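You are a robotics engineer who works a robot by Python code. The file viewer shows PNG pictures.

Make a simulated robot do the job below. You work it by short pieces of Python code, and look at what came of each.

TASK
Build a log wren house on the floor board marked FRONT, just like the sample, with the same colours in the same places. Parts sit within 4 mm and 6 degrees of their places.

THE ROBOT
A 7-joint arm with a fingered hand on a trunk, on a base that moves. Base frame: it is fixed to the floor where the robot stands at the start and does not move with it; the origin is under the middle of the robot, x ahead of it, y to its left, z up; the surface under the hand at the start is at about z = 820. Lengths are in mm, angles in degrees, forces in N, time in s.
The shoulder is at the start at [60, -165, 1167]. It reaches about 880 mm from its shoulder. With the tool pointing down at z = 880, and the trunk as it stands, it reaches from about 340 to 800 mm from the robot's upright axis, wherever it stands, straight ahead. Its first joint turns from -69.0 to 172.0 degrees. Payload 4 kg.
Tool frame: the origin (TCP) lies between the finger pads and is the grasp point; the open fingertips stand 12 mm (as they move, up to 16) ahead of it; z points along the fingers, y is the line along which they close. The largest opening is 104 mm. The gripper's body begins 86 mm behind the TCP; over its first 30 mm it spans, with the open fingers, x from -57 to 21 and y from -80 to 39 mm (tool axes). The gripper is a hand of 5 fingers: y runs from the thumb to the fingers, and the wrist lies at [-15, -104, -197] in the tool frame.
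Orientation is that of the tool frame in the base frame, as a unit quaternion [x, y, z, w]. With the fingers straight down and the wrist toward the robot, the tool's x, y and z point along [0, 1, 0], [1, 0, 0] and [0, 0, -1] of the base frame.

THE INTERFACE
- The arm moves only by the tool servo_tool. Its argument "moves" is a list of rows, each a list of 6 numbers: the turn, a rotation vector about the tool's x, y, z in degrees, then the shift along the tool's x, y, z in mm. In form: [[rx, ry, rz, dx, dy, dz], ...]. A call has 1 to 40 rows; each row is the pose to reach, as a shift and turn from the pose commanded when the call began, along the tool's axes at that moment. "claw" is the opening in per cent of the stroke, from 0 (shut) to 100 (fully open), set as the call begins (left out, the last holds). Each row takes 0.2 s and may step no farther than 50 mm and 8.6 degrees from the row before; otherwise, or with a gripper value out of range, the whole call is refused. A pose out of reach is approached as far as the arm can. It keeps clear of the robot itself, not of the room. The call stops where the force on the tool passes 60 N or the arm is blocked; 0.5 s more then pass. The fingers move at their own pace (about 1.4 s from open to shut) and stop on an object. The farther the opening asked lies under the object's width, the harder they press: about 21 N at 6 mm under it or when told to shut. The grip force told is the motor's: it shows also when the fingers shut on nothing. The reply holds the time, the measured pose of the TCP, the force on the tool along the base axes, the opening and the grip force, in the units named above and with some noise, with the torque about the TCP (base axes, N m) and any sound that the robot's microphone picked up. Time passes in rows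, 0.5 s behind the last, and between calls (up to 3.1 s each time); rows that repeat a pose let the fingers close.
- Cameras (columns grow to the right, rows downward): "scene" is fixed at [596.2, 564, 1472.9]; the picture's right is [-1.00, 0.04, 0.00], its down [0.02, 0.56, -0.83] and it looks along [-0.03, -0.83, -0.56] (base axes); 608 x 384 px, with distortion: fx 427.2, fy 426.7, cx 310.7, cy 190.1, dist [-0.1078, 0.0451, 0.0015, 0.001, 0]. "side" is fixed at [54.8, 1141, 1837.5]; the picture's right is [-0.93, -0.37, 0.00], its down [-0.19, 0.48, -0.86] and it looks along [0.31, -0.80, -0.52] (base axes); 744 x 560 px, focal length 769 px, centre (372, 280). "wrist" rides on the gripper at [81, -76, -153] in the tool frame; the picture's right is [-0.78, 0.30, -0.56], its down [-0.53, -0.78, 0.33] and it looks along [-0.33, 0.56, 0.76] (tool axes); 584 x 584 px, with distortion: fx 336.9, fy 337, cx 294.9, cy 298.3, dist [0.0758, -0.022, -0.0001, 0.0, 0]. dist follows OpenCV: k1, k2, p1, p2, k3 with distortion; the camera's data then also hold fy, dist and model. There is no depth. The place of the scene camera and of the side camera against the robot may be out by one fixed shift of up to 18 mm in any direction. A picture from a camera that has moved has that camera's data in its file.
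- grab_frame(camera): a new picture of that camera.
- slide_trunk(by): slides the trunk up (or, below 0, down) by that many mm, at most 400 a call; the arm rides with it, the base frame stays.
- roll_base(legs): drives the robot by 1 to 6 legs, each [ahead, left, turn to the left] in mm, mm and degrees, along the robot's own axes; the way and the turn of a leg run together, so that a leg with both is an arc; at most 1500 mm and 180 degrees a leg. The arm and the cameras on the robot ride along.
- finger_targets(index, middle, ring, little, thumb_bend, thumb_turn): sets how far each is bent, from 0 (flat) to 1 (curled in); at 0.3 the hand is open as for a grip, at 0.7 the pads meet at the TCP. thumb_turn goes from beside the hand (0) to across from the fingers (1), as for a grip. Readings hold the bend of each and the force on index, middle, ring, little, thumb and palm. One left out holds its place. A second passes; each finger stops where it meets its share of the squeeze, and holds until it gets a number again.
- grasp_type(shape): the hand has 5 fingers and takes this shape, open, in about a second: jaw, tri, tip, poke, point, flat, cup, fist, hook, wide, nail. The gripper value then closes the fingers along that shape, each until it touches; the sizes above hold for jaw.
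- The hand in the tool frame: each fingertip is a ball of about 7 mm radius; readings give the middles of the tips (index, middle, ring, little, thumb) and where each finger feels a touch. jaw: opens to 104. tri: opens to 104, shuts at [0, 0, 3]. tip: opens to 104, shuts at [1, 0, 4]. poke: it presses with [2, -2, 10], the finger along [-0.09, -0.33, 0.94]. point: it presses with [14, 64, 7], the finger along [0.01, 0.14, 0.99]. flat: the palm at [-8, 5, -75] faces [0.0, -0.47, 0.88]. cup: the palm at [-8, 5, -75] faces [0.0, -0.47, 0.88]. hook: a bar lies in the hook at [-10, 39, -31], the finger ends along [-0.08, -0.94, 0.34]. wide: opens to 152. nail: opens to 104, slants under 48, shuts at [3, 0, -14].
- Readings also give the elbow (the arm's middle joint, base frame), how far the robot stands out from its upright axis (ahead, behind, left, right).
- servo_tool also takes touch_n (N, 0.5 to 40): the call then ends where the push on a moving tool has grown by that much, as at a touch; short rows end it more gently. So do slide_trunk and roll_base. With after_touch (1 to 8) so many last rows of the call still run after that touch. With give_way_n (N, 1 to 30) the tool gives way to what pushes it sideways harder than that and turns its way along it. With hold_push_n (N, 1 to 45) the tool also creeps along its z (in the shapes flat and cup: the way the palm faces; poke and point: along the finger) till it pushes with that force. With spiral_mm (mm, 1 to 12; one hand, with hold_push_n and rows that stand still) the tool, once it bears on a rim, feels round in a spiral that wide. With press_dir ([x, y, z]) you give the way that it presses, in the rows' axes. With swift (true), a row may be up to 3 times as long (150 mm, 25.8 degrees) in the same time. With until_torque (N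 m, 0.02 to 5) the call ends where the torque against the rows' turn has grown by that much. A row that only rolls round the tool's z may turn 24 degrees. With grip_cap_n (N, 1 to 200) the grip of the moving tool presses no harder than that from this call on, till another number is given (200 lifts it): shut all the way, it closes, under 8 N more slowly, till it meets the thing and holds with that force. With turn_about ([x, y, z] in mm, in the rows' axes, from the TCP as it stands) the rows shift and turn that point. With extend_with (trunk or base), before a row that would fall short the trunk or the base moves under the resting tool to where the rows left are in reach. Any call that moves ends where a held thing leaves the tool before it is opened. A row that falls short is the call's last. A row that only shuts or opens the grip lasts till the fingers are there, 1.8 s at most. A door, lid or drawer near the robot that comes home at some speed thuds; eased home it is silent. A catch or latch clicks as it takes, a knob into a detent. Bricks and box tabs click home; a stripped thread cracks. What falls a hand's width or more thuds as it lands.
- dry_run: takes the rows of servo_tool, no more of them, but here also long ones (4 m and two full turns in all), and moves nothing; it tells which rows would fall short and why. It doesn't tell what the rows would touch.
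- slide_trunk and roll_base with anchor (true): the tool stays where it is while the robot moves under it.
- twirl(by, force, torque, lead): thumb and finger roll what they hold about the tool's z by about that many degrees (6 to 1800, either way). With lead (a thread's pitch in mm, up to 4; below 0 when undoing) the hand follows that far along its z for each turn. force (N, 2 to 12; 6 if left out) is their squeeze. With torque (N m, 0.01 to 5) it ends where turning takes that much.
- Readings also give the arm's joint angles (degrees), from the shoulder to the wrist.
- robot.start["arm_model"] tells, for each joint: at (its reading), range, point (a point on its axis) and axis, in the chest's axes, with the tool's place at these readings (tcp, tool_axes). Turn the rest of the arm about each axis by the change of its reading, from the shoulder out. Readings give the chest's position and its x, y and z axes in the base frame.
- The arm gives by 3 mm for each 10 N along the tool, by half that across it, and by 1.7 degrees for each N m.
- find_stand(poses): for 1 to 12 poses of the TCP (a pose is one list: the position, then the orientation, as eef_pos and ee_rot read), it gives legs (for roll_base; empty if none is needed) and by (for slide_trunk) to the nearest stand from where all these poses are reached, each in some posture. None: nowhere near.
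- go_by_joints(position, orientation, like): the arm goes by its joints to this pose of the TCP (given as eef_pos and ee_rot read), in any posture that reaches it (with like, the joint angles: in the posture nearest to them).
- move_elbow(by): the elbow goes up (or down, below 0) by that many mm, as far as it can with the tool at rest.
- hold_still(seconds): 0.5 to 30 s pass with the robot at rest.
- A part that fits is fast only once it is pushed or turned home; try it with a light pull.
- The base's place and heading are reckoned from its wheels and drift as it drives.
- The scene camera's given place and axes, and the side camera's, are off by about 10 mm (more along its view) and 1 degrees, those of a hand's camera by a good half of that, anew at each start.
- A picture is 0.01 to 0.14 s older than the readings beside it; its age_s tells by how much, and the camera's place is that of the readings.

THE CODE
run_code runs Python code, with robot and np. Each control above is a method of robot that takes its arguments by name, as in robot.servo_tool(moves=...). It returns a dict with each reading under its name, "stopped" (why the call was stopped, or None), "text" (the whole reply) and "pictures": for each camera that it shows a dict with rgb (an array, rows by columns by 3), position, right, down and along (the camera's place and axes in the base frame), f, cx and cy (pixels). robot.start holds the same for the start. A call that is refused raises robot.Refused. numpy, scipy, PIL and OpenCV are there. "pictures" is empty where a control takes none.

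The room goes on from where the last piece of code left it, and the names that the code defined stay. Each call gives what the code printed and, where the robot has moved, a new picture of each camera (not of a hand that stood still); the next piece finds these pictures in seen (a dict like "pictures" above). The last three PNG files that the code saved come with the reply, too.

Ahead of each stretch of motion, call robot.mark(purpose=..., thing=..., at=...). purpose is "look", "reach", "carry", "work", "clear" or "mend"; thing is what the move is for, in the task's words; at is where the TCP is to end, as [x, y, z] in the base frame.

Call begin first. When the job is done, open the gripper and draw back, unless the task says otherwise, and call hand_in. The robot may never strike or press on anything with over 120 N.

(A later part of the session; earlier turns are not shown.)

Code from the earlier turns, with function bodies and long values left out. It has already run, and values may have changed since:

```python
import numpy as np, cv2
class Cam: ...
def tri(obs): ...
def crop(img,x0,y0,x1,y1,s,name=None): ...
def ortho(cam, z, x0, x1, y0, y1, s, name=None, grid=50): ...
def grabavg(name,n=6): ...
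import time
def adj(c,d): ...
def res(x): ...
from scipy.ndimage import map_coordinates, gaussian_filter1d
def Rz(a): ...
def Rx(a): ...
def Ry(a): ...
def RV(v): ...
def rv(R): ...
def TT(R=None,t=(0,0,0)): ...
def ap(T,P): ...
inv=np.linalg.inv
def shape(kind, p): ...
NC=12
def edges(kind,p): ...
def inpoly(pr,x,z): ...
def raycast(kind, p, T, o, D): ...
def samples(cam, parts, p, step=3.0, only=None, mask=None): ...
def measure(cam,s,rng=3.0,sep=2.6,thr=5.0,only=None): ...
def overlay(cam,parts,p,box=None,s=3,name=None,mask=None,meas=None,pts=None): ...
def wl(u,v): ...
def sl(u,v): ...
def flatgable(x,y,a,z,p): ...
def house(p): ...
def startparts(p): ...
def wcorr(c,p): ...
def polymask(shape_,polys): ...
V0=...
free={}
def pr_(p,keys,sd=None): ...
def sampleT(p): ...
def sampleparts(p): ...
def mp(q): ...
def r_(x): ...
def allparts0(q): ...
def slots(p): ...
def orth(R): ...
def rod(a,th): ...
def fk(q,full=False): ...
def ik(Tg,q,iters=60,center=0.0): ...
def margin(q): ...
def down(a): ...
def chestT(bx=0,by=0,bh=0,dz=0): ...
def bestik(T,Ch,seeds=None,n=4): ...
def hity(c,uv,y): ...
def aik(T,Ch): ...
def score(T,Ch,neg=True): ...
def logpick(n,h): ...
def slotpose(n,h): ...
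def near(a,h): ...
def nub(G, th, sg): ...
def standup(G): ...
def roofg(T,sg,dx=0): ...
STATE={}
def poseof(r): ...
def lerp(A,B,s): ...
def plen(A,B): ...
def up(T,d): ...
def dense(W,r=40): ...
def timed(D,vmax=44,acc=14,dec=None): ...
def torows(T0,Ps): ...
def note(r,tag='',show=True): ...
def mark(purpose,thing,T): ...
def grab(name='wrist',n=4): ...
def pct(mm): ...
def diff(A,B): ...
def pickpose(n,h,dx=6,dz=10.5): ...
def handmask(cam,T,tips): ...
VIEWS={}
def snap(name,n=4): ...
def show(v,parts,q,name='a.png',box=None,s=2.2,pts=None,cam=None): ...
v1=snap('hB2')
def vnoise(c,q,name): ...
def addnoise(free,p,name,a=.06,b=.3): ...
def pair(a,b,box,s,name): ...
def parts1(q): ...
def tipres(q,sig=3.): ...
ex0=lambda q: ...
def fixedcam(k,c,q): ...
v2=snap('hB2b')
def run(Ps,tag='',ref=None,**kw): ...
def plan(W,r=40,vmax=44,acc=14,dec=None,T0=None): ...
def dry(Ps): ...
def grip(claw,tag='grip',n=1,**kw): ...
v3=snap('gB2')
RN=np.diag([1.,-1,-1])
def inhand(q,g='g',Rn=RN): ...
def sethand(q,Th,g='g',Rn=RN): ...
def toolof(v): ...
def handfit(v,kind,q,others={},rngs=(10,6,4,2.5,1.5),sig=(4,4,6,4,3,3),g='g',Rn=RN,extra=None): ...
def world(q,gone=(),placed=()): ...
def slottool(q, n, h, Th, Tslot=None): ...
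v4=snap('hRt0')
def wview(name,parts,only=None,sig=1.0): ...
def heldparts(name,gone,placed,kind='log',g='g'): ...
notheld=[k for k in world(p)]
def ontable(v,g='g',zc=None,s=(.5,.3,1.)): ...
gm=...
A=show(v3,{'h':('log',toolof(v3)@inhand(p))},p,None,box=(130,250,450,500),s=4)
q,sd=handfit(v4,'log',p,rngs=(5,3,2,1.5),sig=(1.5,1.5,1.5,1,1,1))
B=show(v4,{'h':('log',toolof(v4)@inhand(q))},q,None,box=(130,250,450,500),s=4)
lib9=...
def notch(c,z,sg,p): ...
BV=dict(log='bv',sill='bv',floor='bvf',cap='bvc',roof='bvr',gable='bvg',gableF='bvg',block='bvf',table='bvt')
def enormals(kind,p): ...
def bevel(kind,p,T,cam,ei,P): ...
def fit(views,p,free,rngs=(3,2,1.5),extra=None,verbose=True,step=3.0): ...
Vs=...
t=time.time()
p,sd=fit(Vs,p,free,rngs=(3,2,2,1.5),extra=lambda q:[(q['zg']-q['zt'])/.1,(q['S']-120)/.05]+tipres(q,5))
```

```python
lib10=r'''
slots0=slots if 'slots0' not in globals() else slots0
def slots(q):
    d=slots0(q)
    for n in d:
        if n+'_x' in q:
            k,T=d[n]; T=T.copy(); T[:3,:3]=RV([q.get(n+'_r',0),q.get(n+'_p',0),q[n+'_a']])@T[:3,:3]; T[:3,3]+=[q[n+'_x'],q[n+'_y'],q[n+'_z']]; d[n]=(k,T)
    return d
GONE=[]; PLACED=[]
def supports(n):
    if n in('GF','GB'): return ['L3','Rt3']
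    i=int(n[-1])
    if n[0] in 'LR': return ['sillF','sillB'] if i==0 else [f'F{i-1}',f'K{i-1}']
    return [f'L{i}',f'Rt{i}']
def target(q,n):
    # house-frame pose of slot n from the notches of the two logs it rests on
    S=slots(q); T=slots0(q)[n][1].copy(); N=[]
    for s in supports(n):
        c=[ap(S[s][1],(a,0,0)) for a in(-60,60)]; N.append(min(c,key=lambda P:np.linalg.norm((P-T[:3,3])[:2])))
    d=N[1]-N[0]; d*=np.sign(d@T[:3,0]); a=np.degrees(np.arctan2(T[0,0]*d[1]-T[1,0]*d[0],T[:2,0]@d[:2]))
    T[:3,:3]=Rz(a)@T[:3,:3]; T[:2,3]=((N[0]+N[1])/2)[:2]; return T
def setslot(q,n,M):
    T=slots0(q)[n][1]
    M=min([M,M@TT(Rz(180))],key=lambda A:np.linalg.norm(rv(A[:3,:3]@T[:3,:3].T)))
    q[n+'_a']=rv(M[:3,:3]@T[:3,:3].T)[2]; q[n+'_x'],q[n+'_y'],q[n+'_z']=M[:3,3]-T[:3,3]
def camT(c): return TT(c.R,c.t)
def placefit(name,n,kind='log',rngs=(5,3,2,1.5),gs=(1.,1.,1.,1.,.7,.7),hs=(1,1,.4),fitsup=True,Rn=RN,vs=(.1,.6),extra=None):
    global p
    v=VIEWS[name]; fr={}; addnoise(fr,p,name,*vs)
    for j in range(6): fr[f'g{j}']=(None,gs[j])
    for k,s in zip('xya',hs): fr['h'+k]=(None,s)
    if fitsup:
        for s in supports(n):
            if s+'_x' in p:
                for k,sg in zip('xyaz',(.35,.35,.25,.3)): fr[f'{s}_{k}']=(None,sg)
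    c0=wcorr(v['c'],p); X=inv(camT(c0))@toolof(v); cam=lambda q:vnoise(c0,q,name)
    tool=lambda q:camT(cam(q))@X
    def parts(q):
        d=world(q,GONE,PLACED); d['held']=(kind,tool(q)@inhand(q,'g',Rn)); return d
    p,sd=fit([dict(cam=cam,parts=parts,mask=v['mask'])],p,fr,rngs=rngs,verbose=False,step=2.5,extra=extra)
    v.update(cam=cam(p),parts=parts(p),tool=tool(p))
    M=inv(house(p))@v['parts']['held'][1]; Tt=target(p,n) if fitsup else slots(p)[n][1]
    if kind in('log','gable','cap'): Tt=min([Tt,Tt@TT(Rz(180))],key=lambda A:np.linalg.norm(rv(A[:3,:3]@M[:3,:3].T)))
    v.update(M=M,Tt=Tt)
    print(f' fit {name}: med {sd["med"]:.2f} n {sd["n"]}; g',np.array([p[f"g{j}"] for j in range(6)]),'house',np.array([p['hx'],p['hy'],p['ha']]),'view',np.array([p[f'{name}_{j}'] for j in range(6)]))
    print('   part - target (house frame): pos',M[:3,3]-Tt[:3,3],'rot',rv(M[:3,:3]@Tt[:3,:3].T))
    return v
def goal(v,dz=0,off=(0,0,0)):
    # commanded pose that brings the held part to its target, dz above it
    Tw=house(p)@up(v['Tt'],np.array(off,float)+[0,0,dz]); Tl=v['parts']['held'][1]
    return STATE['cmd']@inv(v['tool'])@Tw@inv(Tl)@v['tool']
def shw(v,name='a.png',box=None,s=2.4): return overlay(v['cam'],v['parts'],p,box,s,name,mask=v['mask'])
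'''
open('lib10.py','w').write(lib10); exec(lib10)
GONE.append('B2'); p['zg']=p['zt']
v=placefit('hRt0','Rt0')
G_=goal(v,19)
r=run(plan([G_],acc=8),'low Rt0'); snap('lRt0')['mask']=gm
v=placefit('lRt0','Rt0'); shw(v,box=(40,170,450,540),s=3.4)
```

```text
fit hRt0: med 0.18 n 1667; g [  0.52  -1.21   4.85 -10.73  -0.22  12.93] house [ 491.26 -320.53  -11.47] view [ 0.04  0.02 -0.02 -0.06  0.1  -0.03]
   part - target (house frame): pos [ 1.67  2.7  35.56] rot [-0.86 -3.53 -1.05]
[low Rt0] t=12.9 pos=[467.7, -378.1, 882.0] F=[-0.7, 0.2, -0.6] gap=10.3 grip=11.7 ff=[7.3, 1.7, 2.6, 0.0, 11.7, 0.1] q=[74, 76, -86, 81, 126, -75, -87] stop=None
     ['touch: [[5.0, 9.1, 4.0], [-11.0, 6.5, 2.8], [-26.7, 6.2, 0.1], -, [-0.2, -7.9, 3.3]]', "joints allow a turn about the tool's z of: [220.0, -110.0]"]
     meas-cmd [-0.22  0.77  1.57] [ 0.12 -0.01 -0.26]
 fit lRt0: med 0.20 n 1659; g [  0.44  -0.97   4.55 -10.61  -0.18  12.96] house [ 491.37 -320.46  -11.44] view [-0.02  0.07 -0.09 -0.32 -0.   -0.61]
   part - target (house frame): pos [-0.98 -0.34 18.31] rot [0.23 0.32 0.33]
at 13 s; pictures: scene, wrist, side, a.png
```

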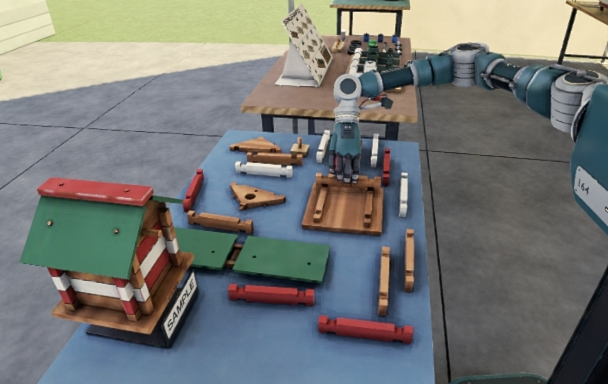

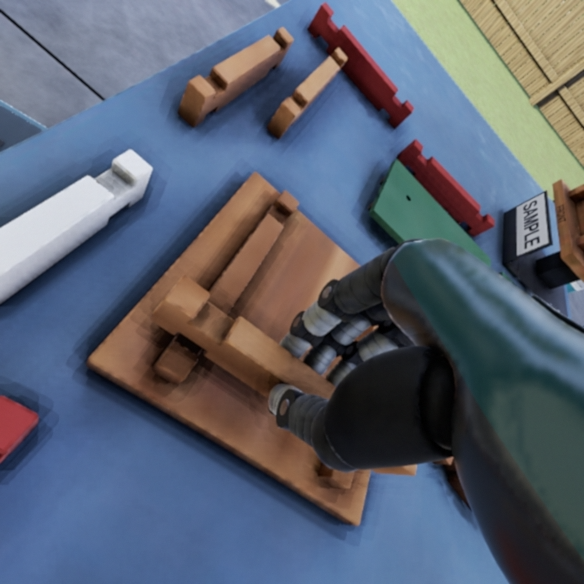

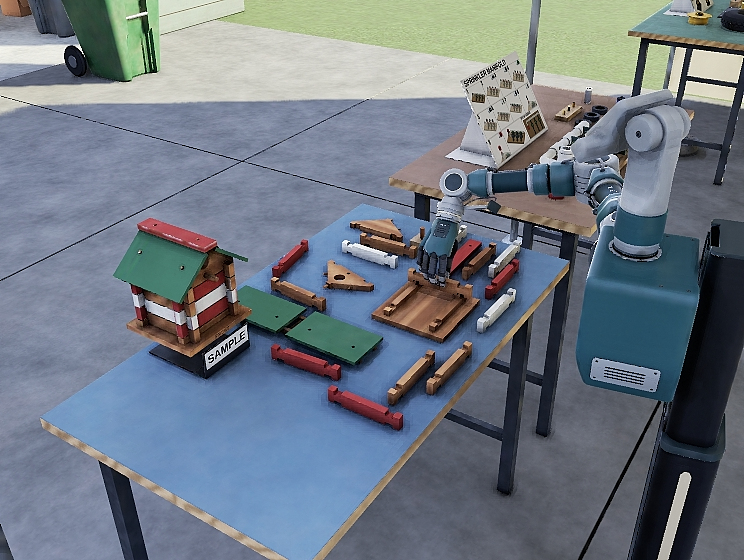

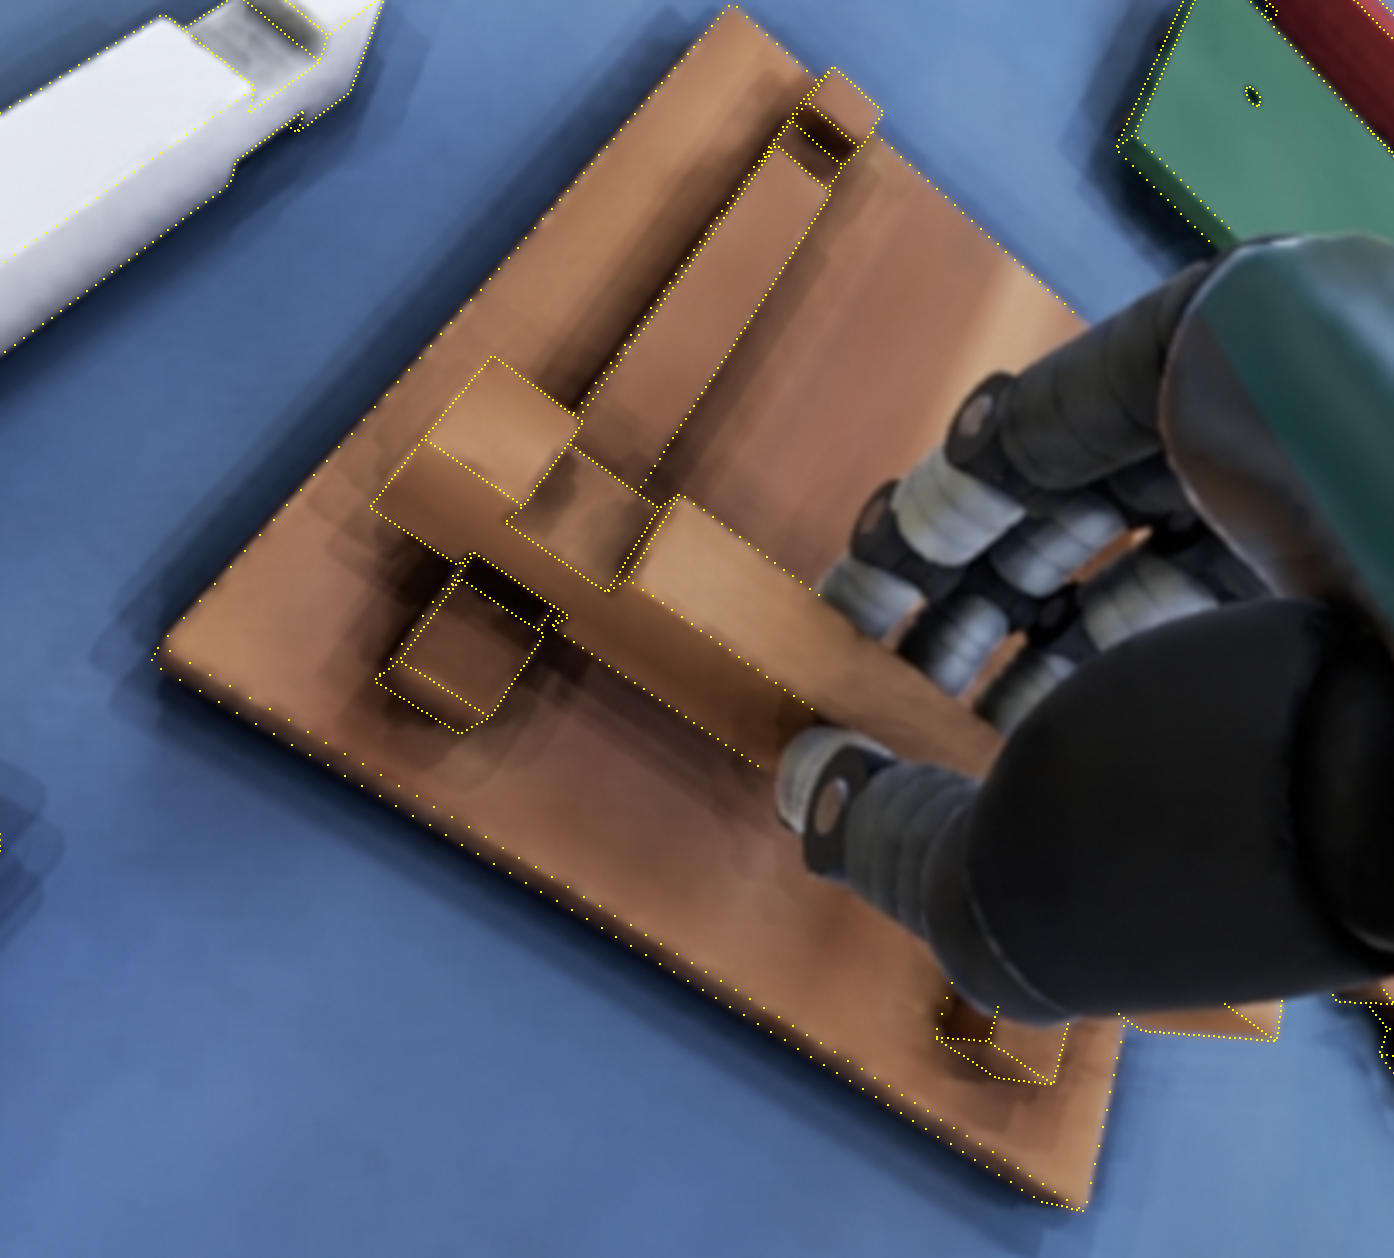

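```python
def seat(v,tag,zs=None,touch=4,z1=-1.5,off=(0,0,0)):
    z=v['M'][2,3]-v['Tt'][2,3]
    if zs is None:
        zs=[z-1.5]+list(np.linspace(z-1.5,z1,int(np.ceil((z-1.5-z1)/4))+1)[1:])
    return run([goal(v,a,off) for a in zs],tag,touch_n=touch)
r=seat(v,'seat Rt0'); snap('sRt0')['mask']=gm
v=placefit('sRt0','Rt0'); shw(v,box=(40,170,450,540),s=3.4)
```

```text
[seat Rt0] t=14.4 pos=[469.8, -377.4, 862.4] F=[0.2, -0.2, 2.5] gap=10.3 grip=12.0 ff=[7.4, 1.9, 2.6, 0.1, 12.1, 0.0] q=[72, 75, -86, 80, 126, -73, -88] stop=None
     ['touch: [[6.2, 9.0, 4.2], [-10.4, 7.0, 3.1], [-27.7, 6.2, -0.2], -, [-0.6, -7.8, 3.1]]', "joints allow a turn about the tool's z of: [220.0, -110.0]"]
     meas-cmd [0.89 1.23 1.83] [ 0.05  0.16 -0.38]
 fit sRt0: med 0.21 n 1722; g [ -0.1   -1.44   4.46 -10.44  -0.21  12.54] house [ 491.33 -320.47  -11.46] view [ 0.01  0.04 -0.05  0.02 -0.78  0.21]
   part - target (house frame): pos [ 0.13 -0.07  0.45] rot [ 0.36 -0.15 -0.07]
at 14 s; pictures: scene, wrist, side, a.png
```

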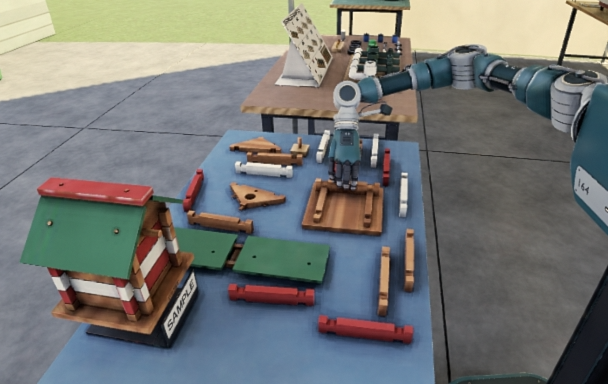

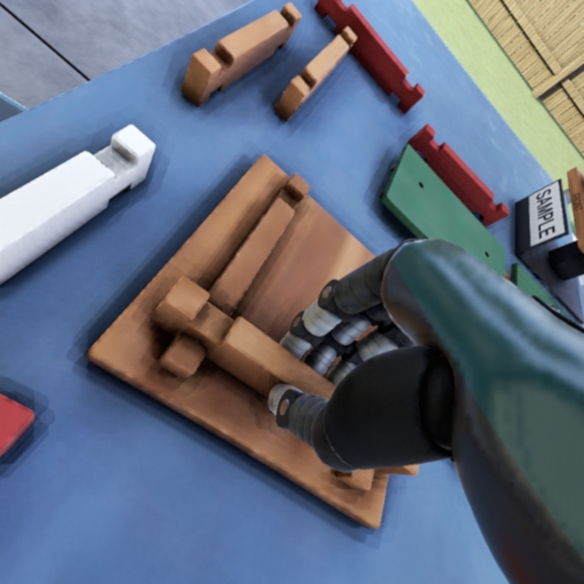

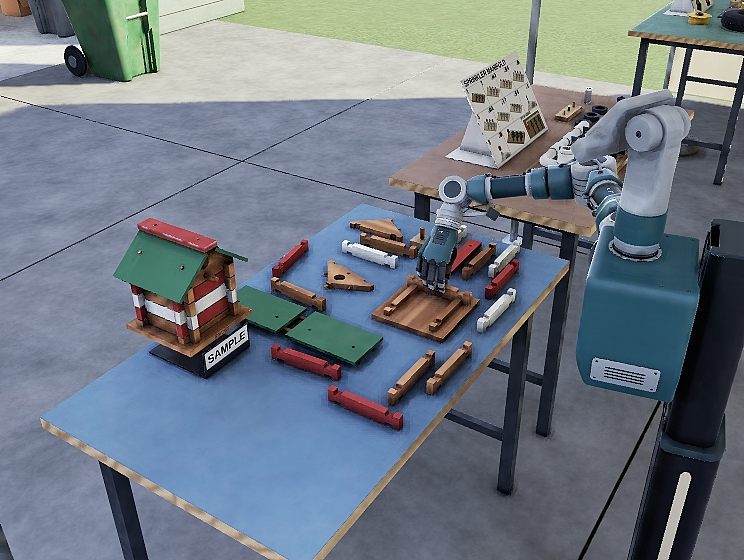

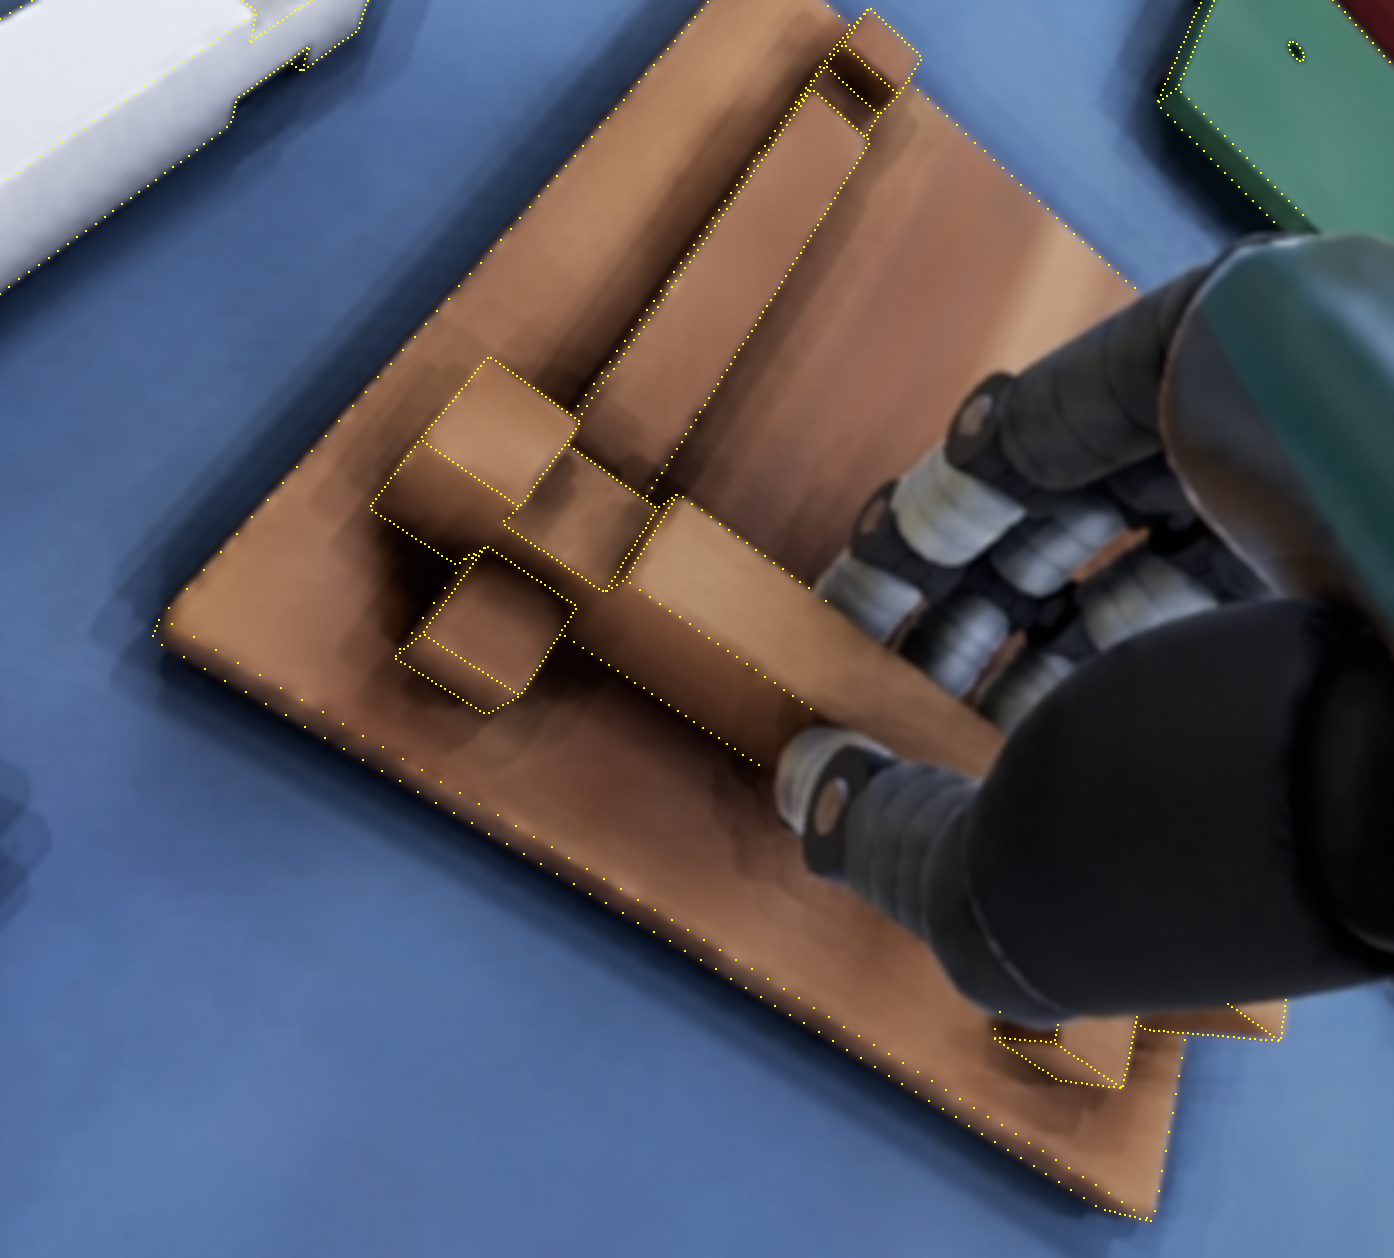

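```python
lib11=r'''
def topz():
    Hs=house(p); S=slots(p); z=Hs[2,3]+16
    for n in PLACED:
        k,T=S[n]; z=max(z,ap(Hs@T,edges(k,p).reshape(-1,3))[:,2].max()+(14 if k.startswith('gable') else 0))
    return z
def heading(T): return np.degrees(np.arctan2(T[1,1],T[0,1]))
def via(A,B,z,lift=None):
    a=A.copy(); b=B.copy(); a[2,3]=max(z,A[2,3]+1); b[2,3]=max(z,B[2,3]+1); return [a,b,B]
def release(n,v,thing,mm=32):
    global p
    setslot(p,n,v['M']); PLACED.append(n)
    mark('clear',thing,STATE['T']); return grip(pct(mm),'open')
def pickT(n,h,dx=7,dz=12.):
    a=p[n+'a']+90; a=a+180*round((h-a)/180)
    return TT(down(a),(p[n+'x'],p[n+'y'],p['zt']+15+dz))@TT(None,(dx,0,0))
def reach(n,h,thing,dx=7,hov=32,z=None,claw=None,mid=None,**kw):
    Tg=pickT(n,h,dx); Th=up(Tg,hov); z=z or max(topz()+32,Th[2,3]+18)
    W=via(STATE['cmd'],Th,z)
    if mid is not None: W.insert(1,mid)
    Ps=plan(W,r=40); d=dry(Ps).splitlines()[0]
    if not d.startswith('every row'): print('NOT MOVED',dry(Ps)); return None
    mark('reach',thing,Tg); run(Ps,'hover '+n,claw=claw,**kw) if claw else run(Ps,'hover '+n,**kw)
    return pickfit(n)
def pickfit(n,name=None,rngs=(7,5,3,2,1.5),keys=None,vs=(.1,.6)):
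    global p
    name=name or 'h'+n; v=snap(name); fr={}; addnoise(fr,p,name,*vs); old=np.array([p[n+k] for k in 'xya'])
    for k in 'xya': fr[n+k]=(None,4)
    for k,s in zip('xya',(.7,.7,.3)): fr['h'+k]=(None,s)
    for m in PLACED[-2:]:
        if m+'_x' in p:
            for k,sg in zip('xyaz',(.35,.35,.25,.3)): fr[f'{m}_{k}']=(None,sg)
    c0=wcorr(v['c'],p); X=inv(camT(c0))@toolof(v); cam=lambda q:vnoise(c0,q,name); parts=lambda q:world(q,GONE,PLACED)
    p,sd=fit([dict(cam=cam,parts=parts,mask=v['mask'])],p,fr,rngs=rngs,verbose=False,step=2.5)
    v.update(cam=cam(p),parts=parts(p),tool=camT(cam(p))@X,gone=list(GONE),placed=list(PLACED))
    _,s2=fit([dict(cam=cam,parts=parts,mask=v['mask'],only=[n])],p,{n+'x':(None,.01)},rngs=(2,),verbose=False,step=2.5)
    v['ok']=s2['inl']>40 and s2['inl']>.6*s2['n']
    print(f' fit {name}: med {sd["med"]:.2f}; {n} moved by',np.array([p[n+k] for k in 'xya'])-old,'inliers',s2['inl'],'/',s2['n'],'house',np.array([p['hx'],p['hy'],p['ha']]),'view',np.array([p[f'{name}_{j}'] for j in range(6)]))
    return v
def take(n,v,dx=7,dz=12.):
    global p
    Tg=pickT(n,heading(STATE['T']),dx,dz); G=STATE['cmd']@inv(v['tool'])@Tg
    run(plan([up(G,16),G],r=8,acc=9),'down '+n); r=grip(0,grip_cap_n=12)
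    GONE.append(n); w=snap('g'+n); w['mask']=gm
    p.update(g0=0,g1=0,g2=5,g3=-dx-.5,g4=0,g5=dz)
    p,sd=handfit(w,'log',p,extra=ontable(w,s=(.7,.4,1)),rngs=(8,5,3,2,1.5),sig=(2,2,4,3,2,2))
    print('  in hand',np.array([p[f'g{j}'] for j in range(6)]),'inl',sd['inl'],'/',sd['n'])
    w.update(cam=wcorr(w['c'],p),parts={'held':('log',toolof(w)@inhand(p))}); return w
def carry(n,h,thing,hov=21,z=None,mid=None,kind='log'):
    Tp=slottool(p,n,h,inhand(p),house(p)@target(p,n)); Th=up(Tp,hov-1.3)
    z=z or max(topz()+28+16,STATE['cmd'][2,3]+55,Th[2,3]+18)
    W=via(STATE['cmd'],Th,z)
    if mid is not None: W.insert(1,mid)
    Ps=plan(W,r=[35]*(len(W)-2)+[24],dec=9); d=dry(Ps).splitlines()[0]
    if not d.startswith('every row'): print('NOT MOVED',dry(Ps)); return None
    mark('carry',thing,Tp); run(Ps,'hover '+n); snap('h'+n)['mask']=gm
    return placefit('h'+n,n,rngs=(7,5,3,2,1.5),gs=(1,1.5,1.2,1.5,.8,.8))
def setdown(n,v,k=''):
    seat(v,'seat '+n); snap('s'+n+k)['mask']=gm; return placefit('s'+n+k,n)
'''
open('lib11.py','w').write(lib11); exec(lib11)
release('Rt0',v,'brown log')
v=reach('B0',167,'brown log')
if v: shw(v)
```

```text
[open] t=15.7 pos=[468.9, -377.5, 860.8] F=[0.1, -0.6, 0.1] gap=30.7 grip=0.1 ff=[0.0, 0.1, 0.0, 0.0, 0.0, 0.1] q=[72, 75, -86, 80, 126, -73, -88] stop=None
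     ['mean force: [0.04, -0.01, 0.77]', "joints allow a turn about the tool's z of: [220.0, -110.0]"]
     meas-cmd [-0.01  1.13  0.23] [ 0.05  0.16 -0.38]
[hover B0] t=19.1 pos=[373.4, -117.3, 881.0] F=[-0.5, 0.0, -0.2] gap=30.6 grip=0.0 ff=[0.1, 0.0, 0.0, 0.0, 0.0, 0.0] q=[78, 46, -91, 107, 115, -94, -106] stop=None
     ["joints allow a turn about the tool's z of: [140.0, -100.0]"]
     meas-cmd [1.85 2.06 1.51] [-0.23  0.11 -0.19]
 fit hB0: med 0.22; B0 moved by [-0.13 -0.33 -0.09] inliers 227 / 246 house [ 491.36 -320.43  -11.47] view [-0.1  -0.05 -0.13 -0.13 -0.08  0.22]
at 19 s; pictures: scene, wrist, side, a.png
```

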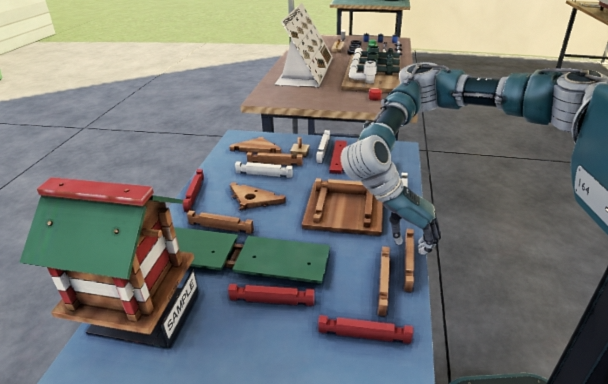

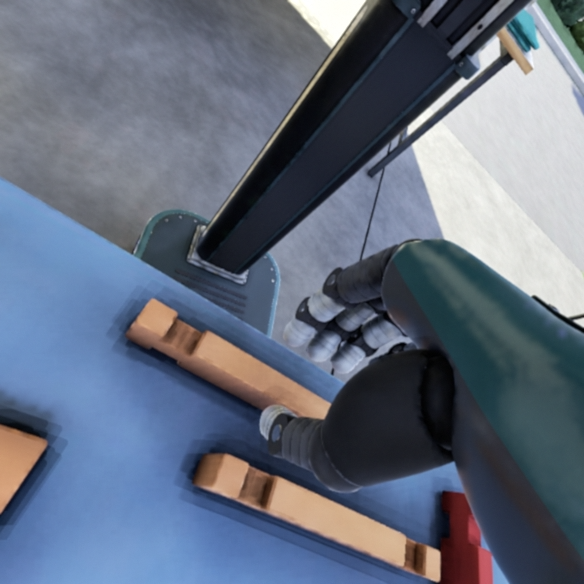

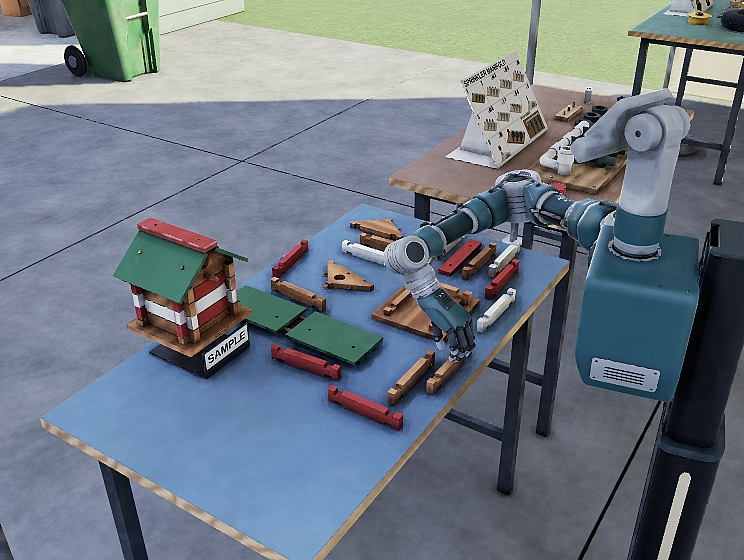

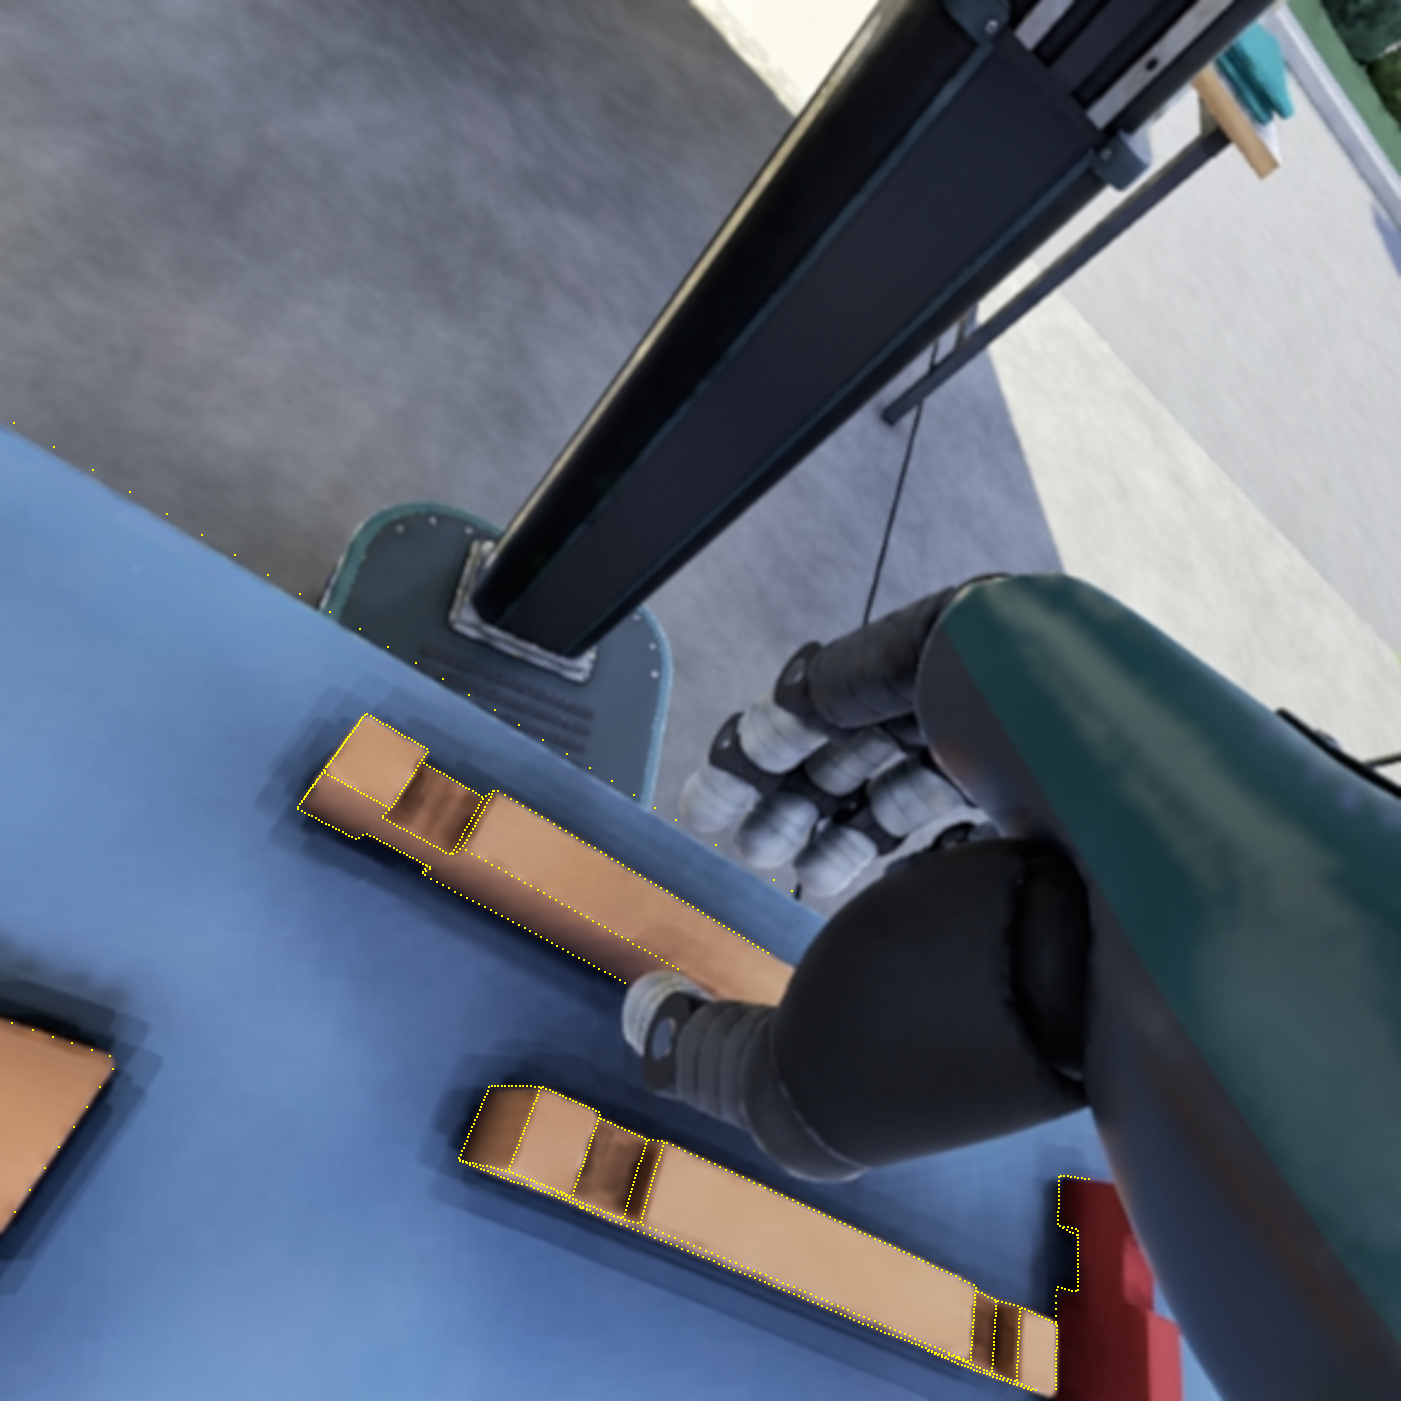

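```python
def pickT(n,h,dx=7,dz=12.):
    a=p[n+'a']+90; a=a+180*round((h-a)/180)
    return TT(down(a),(p[n+'x'],p[n+'y'],p['zt']+15+dz))@TT(None,(dx,0,0))@TT(Rz(-3.5))
w=take('B0',v); shw(w,'b.png',(130,250,450,500),3)
v=carry('L0',80,'brown log')
if v: shw(v,box=(40,120,450,540),s=3)
```

```text
[down B0] t=20.3 pos=[372.2, -119.4, 847.4] F=[-0.3, 0.0, 0.1] gap=30.6 grip=0.0 ff=[0.1, 0.1, 0.0, 0.1, 0.1, 0.0] q=[76, 44, -94, 105, 112, -93, -111] stop=None
     ["joints allow a turn about the tool's z of: [160.0, -90.0]"]
     meas-cmd [3.15 0.6  0.66] [ 0.02  0.4  -0.43]
[grip] t=21.6 pos=[371.9, -119.2, 847.9] F=[0.6, -0.3, 0.6] gap=14.1 grip=11.1 ff=[0.0, 1.4, 0.0, 0.1, 1.5, 0.0] q=[76, 44, -93, 105, 112, -93, -111] stop=None
     ['mean force: [0.04, -0.04, 0.01]', 'touch: [-, [-10.7, 3.0, 3.8], -, -, [0.1, -11.7, 2.8]]', "joints allow a turn about the tool's z of: [160.0, -90.0]"]
     meas-cmd [2.85 0.8  1.16] [ 0.09  0.31 -0.43]
  in hand [ 0.3   0.42  5.   -6.57 -1.36 13.75] inl 81 / 156
[hover L0] t=25.5 pos=[498.5, -259.5, 883.2] F=[0.0, 0.8, -0.5] gap=11.3 grip=12.1 ff=[5.3, 4.9, 1.1, 0.0, 11.2, 0.0] q=[79, 68, -90, 92, 120, -63, -70] stop=None
     ['touch: [[6.2, 6.9, 3.1], [-11.0, 4.0, 4.0], [-27.7, 1.7, 0.7], -, [-0.8, -10.7, 2.8]]', "joints allow a turn about the tool's z of: [200.0, -130.0]"]
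     meas-cmd [1.69 0.1  0.58] [-0.14  0.12 -0.18]
 fit hL0: med 0.21 n 1011; g [ 1.36  0.64  8.22 -6.75 -2.5  13.78] house [ 491.26 -320.78  -11.46] view [ 0.02  0.04 -0.03  0.39  0.19 -0.77]
   part - target (house frame): pos [ 1.77 -0.11 19.66] rot [-1.31  0.47 -3.55]
at 25 s; pictures: scene, wrist, side, b.png, a.png
```

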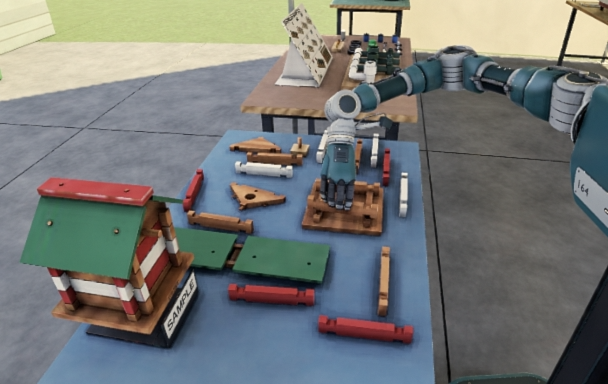

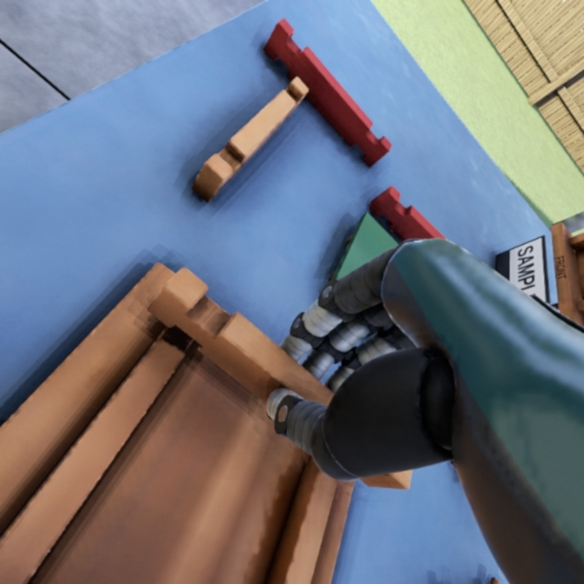

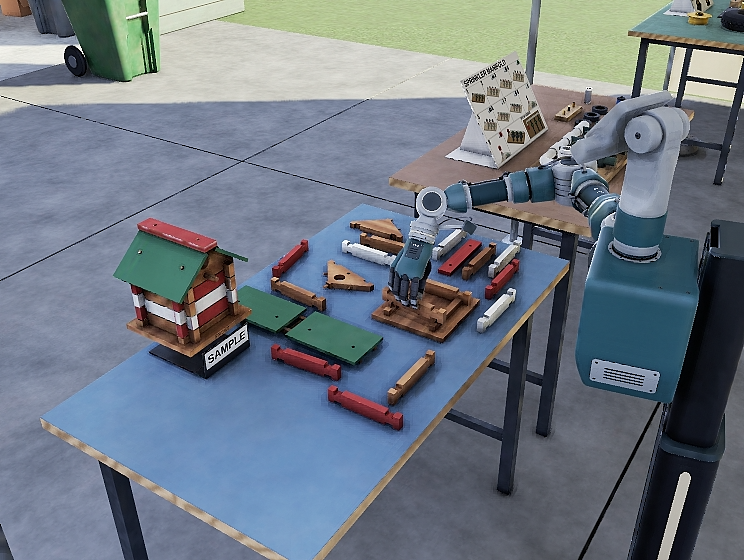

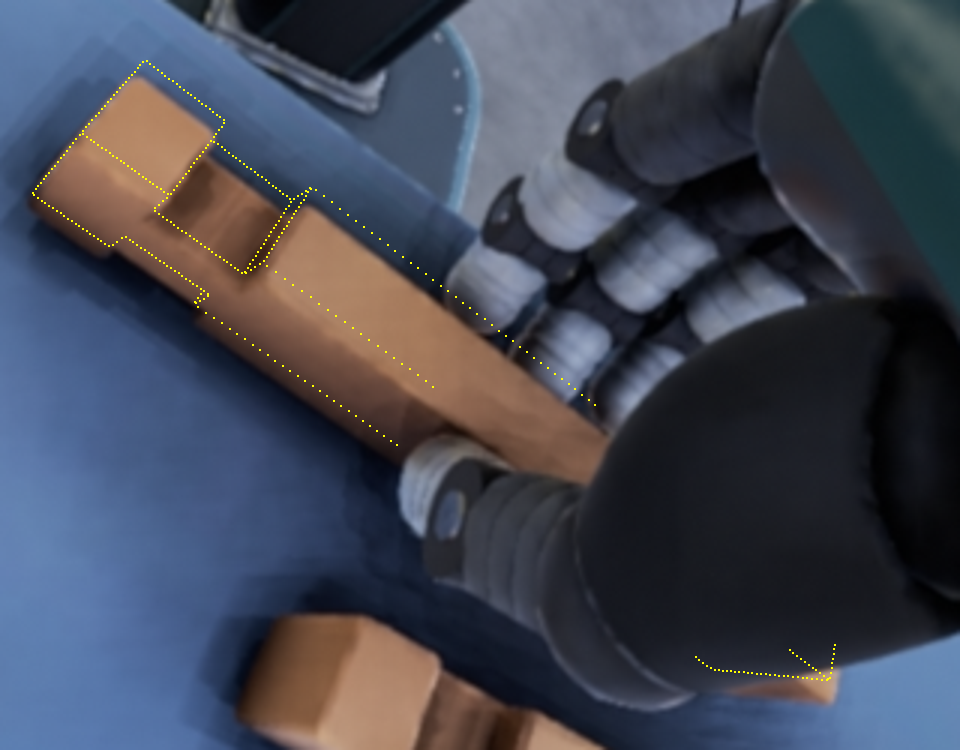

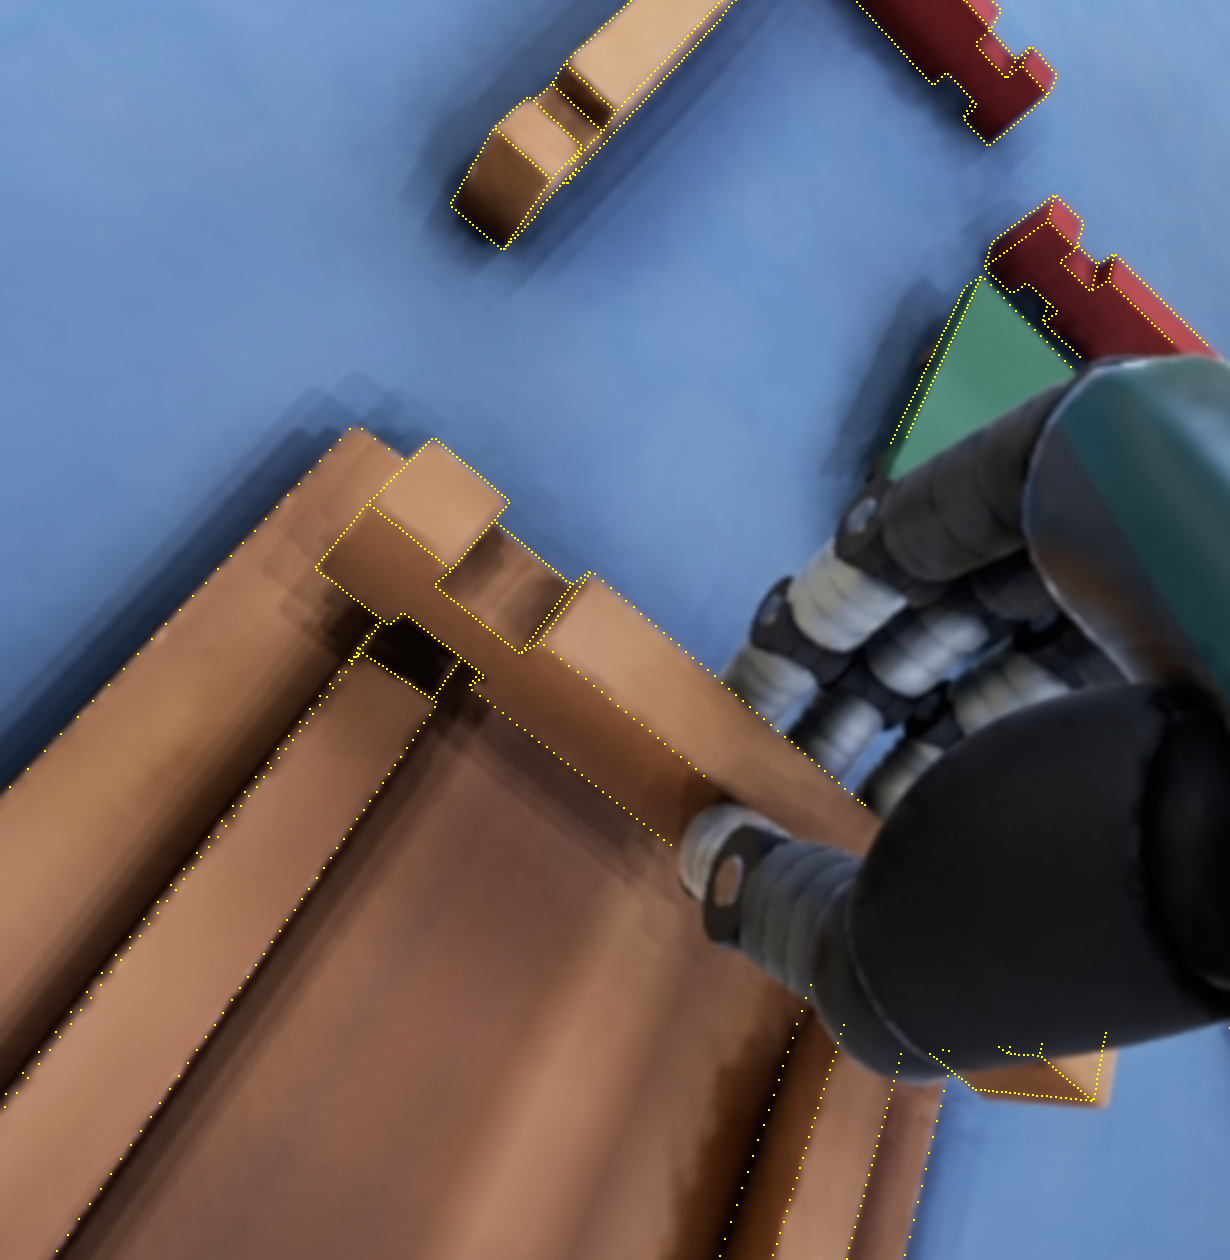

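```python
lib12=r'''
def touches(r):
    l=[x for x in r['text'].splitlines() if x.startswith('touch')]
    if not l: return [None]*5
    return eval(l[0].split(':',1)[1].replace('[-,','[None,').replace(' -,',' None,').replace(' -]',' None]'))
def gmask(v):
    im=cv2.GaussianBlur(v['c'].img,(0,0),.8); g8=gm.astype(np.uint8); k=lambda r:cv2.getStructuringElement(cv2.MORPH_ELLIPSE,(2*r+1,2*r+1))
    dark=(im.max(2)<75)&(im[...,2]>=im[...,0]-2)&(im[...,2]<im[...,0]*1.9+4)
    m=(dark&(cv2.dilate(g8,k(16))>0)).astype(np.uint8); m=cv2.dilate(cv2.morphologyEx(m,cv2.MORPH_OPEN,k(2)),k(3))>0
    base=g8.copy(); base[440:,345:452]=cv2.erode(g8,k(8))[440:,345:452]
    t=np.zeros_like(g8); c=wcorr(v['c'],p); uv=c.proj(ap(v['T'],np.array(v['tips'][4])+[0,-2.5,0])); cv2.circle(t,tuple(int(a) for a in uv.round()),19,1,-1)
    return m|(base>0)|(t>0)
def farw(v): pass
def logfit(v,extra=None,spread=1.):
    # robust in-hand pose: start from the touch points, try several starts
    global p
    tc=touches(STATE['r']); F=np.array([t for t in tc[:3] if t is not None]); q=dict(p)
    tips=np.array(v['tips']); yaw=np.degrees(np.polyfit(tips[:3,0],tips[:3,1],1)[0]) if len(F)==3 else (np.degrees(np.arctan2(F[0,1]-F[1,1],F[0,0]-F[1,0])) if len(F)==2 else q['g2'])
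    y0=(tips[0,1]*.65+tips[1,1]*.35+tips[4,1])/2-.7
    best=None
    for dy,dp,dx in [(0,0,0),(1.2,0,0),(-1.2,0,0),(0,1.5,0),(0,-1.5,0),(0,0,-1.5),(0,0,1.5)]:
        q0=dict(q); q0['g2']=yaw+dy*spread; q0['g1']=q['g1']+dp*spread; q0['g3']=q['g3']+dx*spread; q0['g4']=y0+np.tan(np.radians(yaw))*q0['g3']
        a,sd=handfit(v,'log',q0,extra=extra,rngs=(6,4,2.5,1.5),sig=(2,3,3,3,2,1.5))
        if best is None or sd['inl']>best[1]['inl']: best=(a,sd)
    p=best[0]; print('  in hand',np.array([p[f'g{j}'] for j in range(6)]),'inl',best[1]['inl'],'/',best[1]['n'],'touch yaw',round(yaw,1),'y',round(y0,1))
def snapg(name):
    v=snap(name); v['mask']=gmask(v); return v
def take(n,v,dx=7,dz=12.,cap=12):
    global p
    Tg=pickT(n,heading(STATE['T']),dx,dz); G=STATE['cmd']@inv(v['tool'])@Tg
    run(plan([up(G,16),G],r=8,acc=9),'down '+n); r=grip(0,n=2,grip_cap_n=cap)
    GONE.append(n); w=snapg('g'+n)
    sethand(p,inv(toolof(w))@pickT(n,heading(STATE['T']),0,0)@TT(Rz(3.5))@TT(RN)); logfit(w,ontable(w,s=(.7,.4,1)))
    w.update(cam=wcorr(w['c'],p),parts={'held':('log',toolof(w)@inhand(p))}); return w
def carry(n,h,thing,hov=21,z=None,mid=None,kind='log'):
    Tp=slottool(p,n,h,inhand(p),house(p)@target(p,n)); Th=up(Tp,hov-1.)
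    z=z or max(topz()+28+16,STATE['cmd'][2,3]+55,Th[2,3]+18)
    W=via(STATE['cmd'],Th,z)
    if mid is not None: W.insert(1,mid)
    Ps=plan(W,r=[35]*(len(W)-2)+[24],dec=9); d=dry(Ps).splitlines()[0]
    if not d.startswith('every row'): print('NOT MOVED',dry(Ps)); return None
    mark('carry',thing,Tp); run(Ps,'hover '+n); logfit(snapg('h'+n),spread=.8)
    return placefit('h'+n,n,rngs=(5,3,2,1.5),gs=(1,1,1,1,.8,.8))
def setdown(n,v,k=''):
    seat(v,'seat '+n); snapg('s'+n+k); return placefit('s'+n+k,n)
'''
open('lib12.py','w').write(lib12); exec(lib12)
v=VIEWS['hL0']; v['mask']=gmask(v); logfit(v)
v=placefit('hL0','L0'); shw(v,box=(100,230,450,520),s=4)
im=v['c'].img.copy(); im[v['mask']]=im[v['mask']]*.6+[100,0,0]; crop(im,200,200,584,584,1.5,'b.png')
```

```text
in hand [ 1.54 -0.65  8.82 -6.92 -3.24 12.22] inl 226 / 265 touch yaw 7.3 y -2.4
 fit hL0: med 0.20 n 1005; g [ 1.47 -0.63  8.81 -6.92 -3.28 12.16] house [ 491.25 -320.83  -11.46] view [ 0.02  0.03 -0.03  0.38  0.15 -0.77]
   part - target (house frame): pos [ 2.   -0.86 21.28] rot [-1.37 -0.8  -4.14]
at 25 s; pictures: a.png, b.png
```

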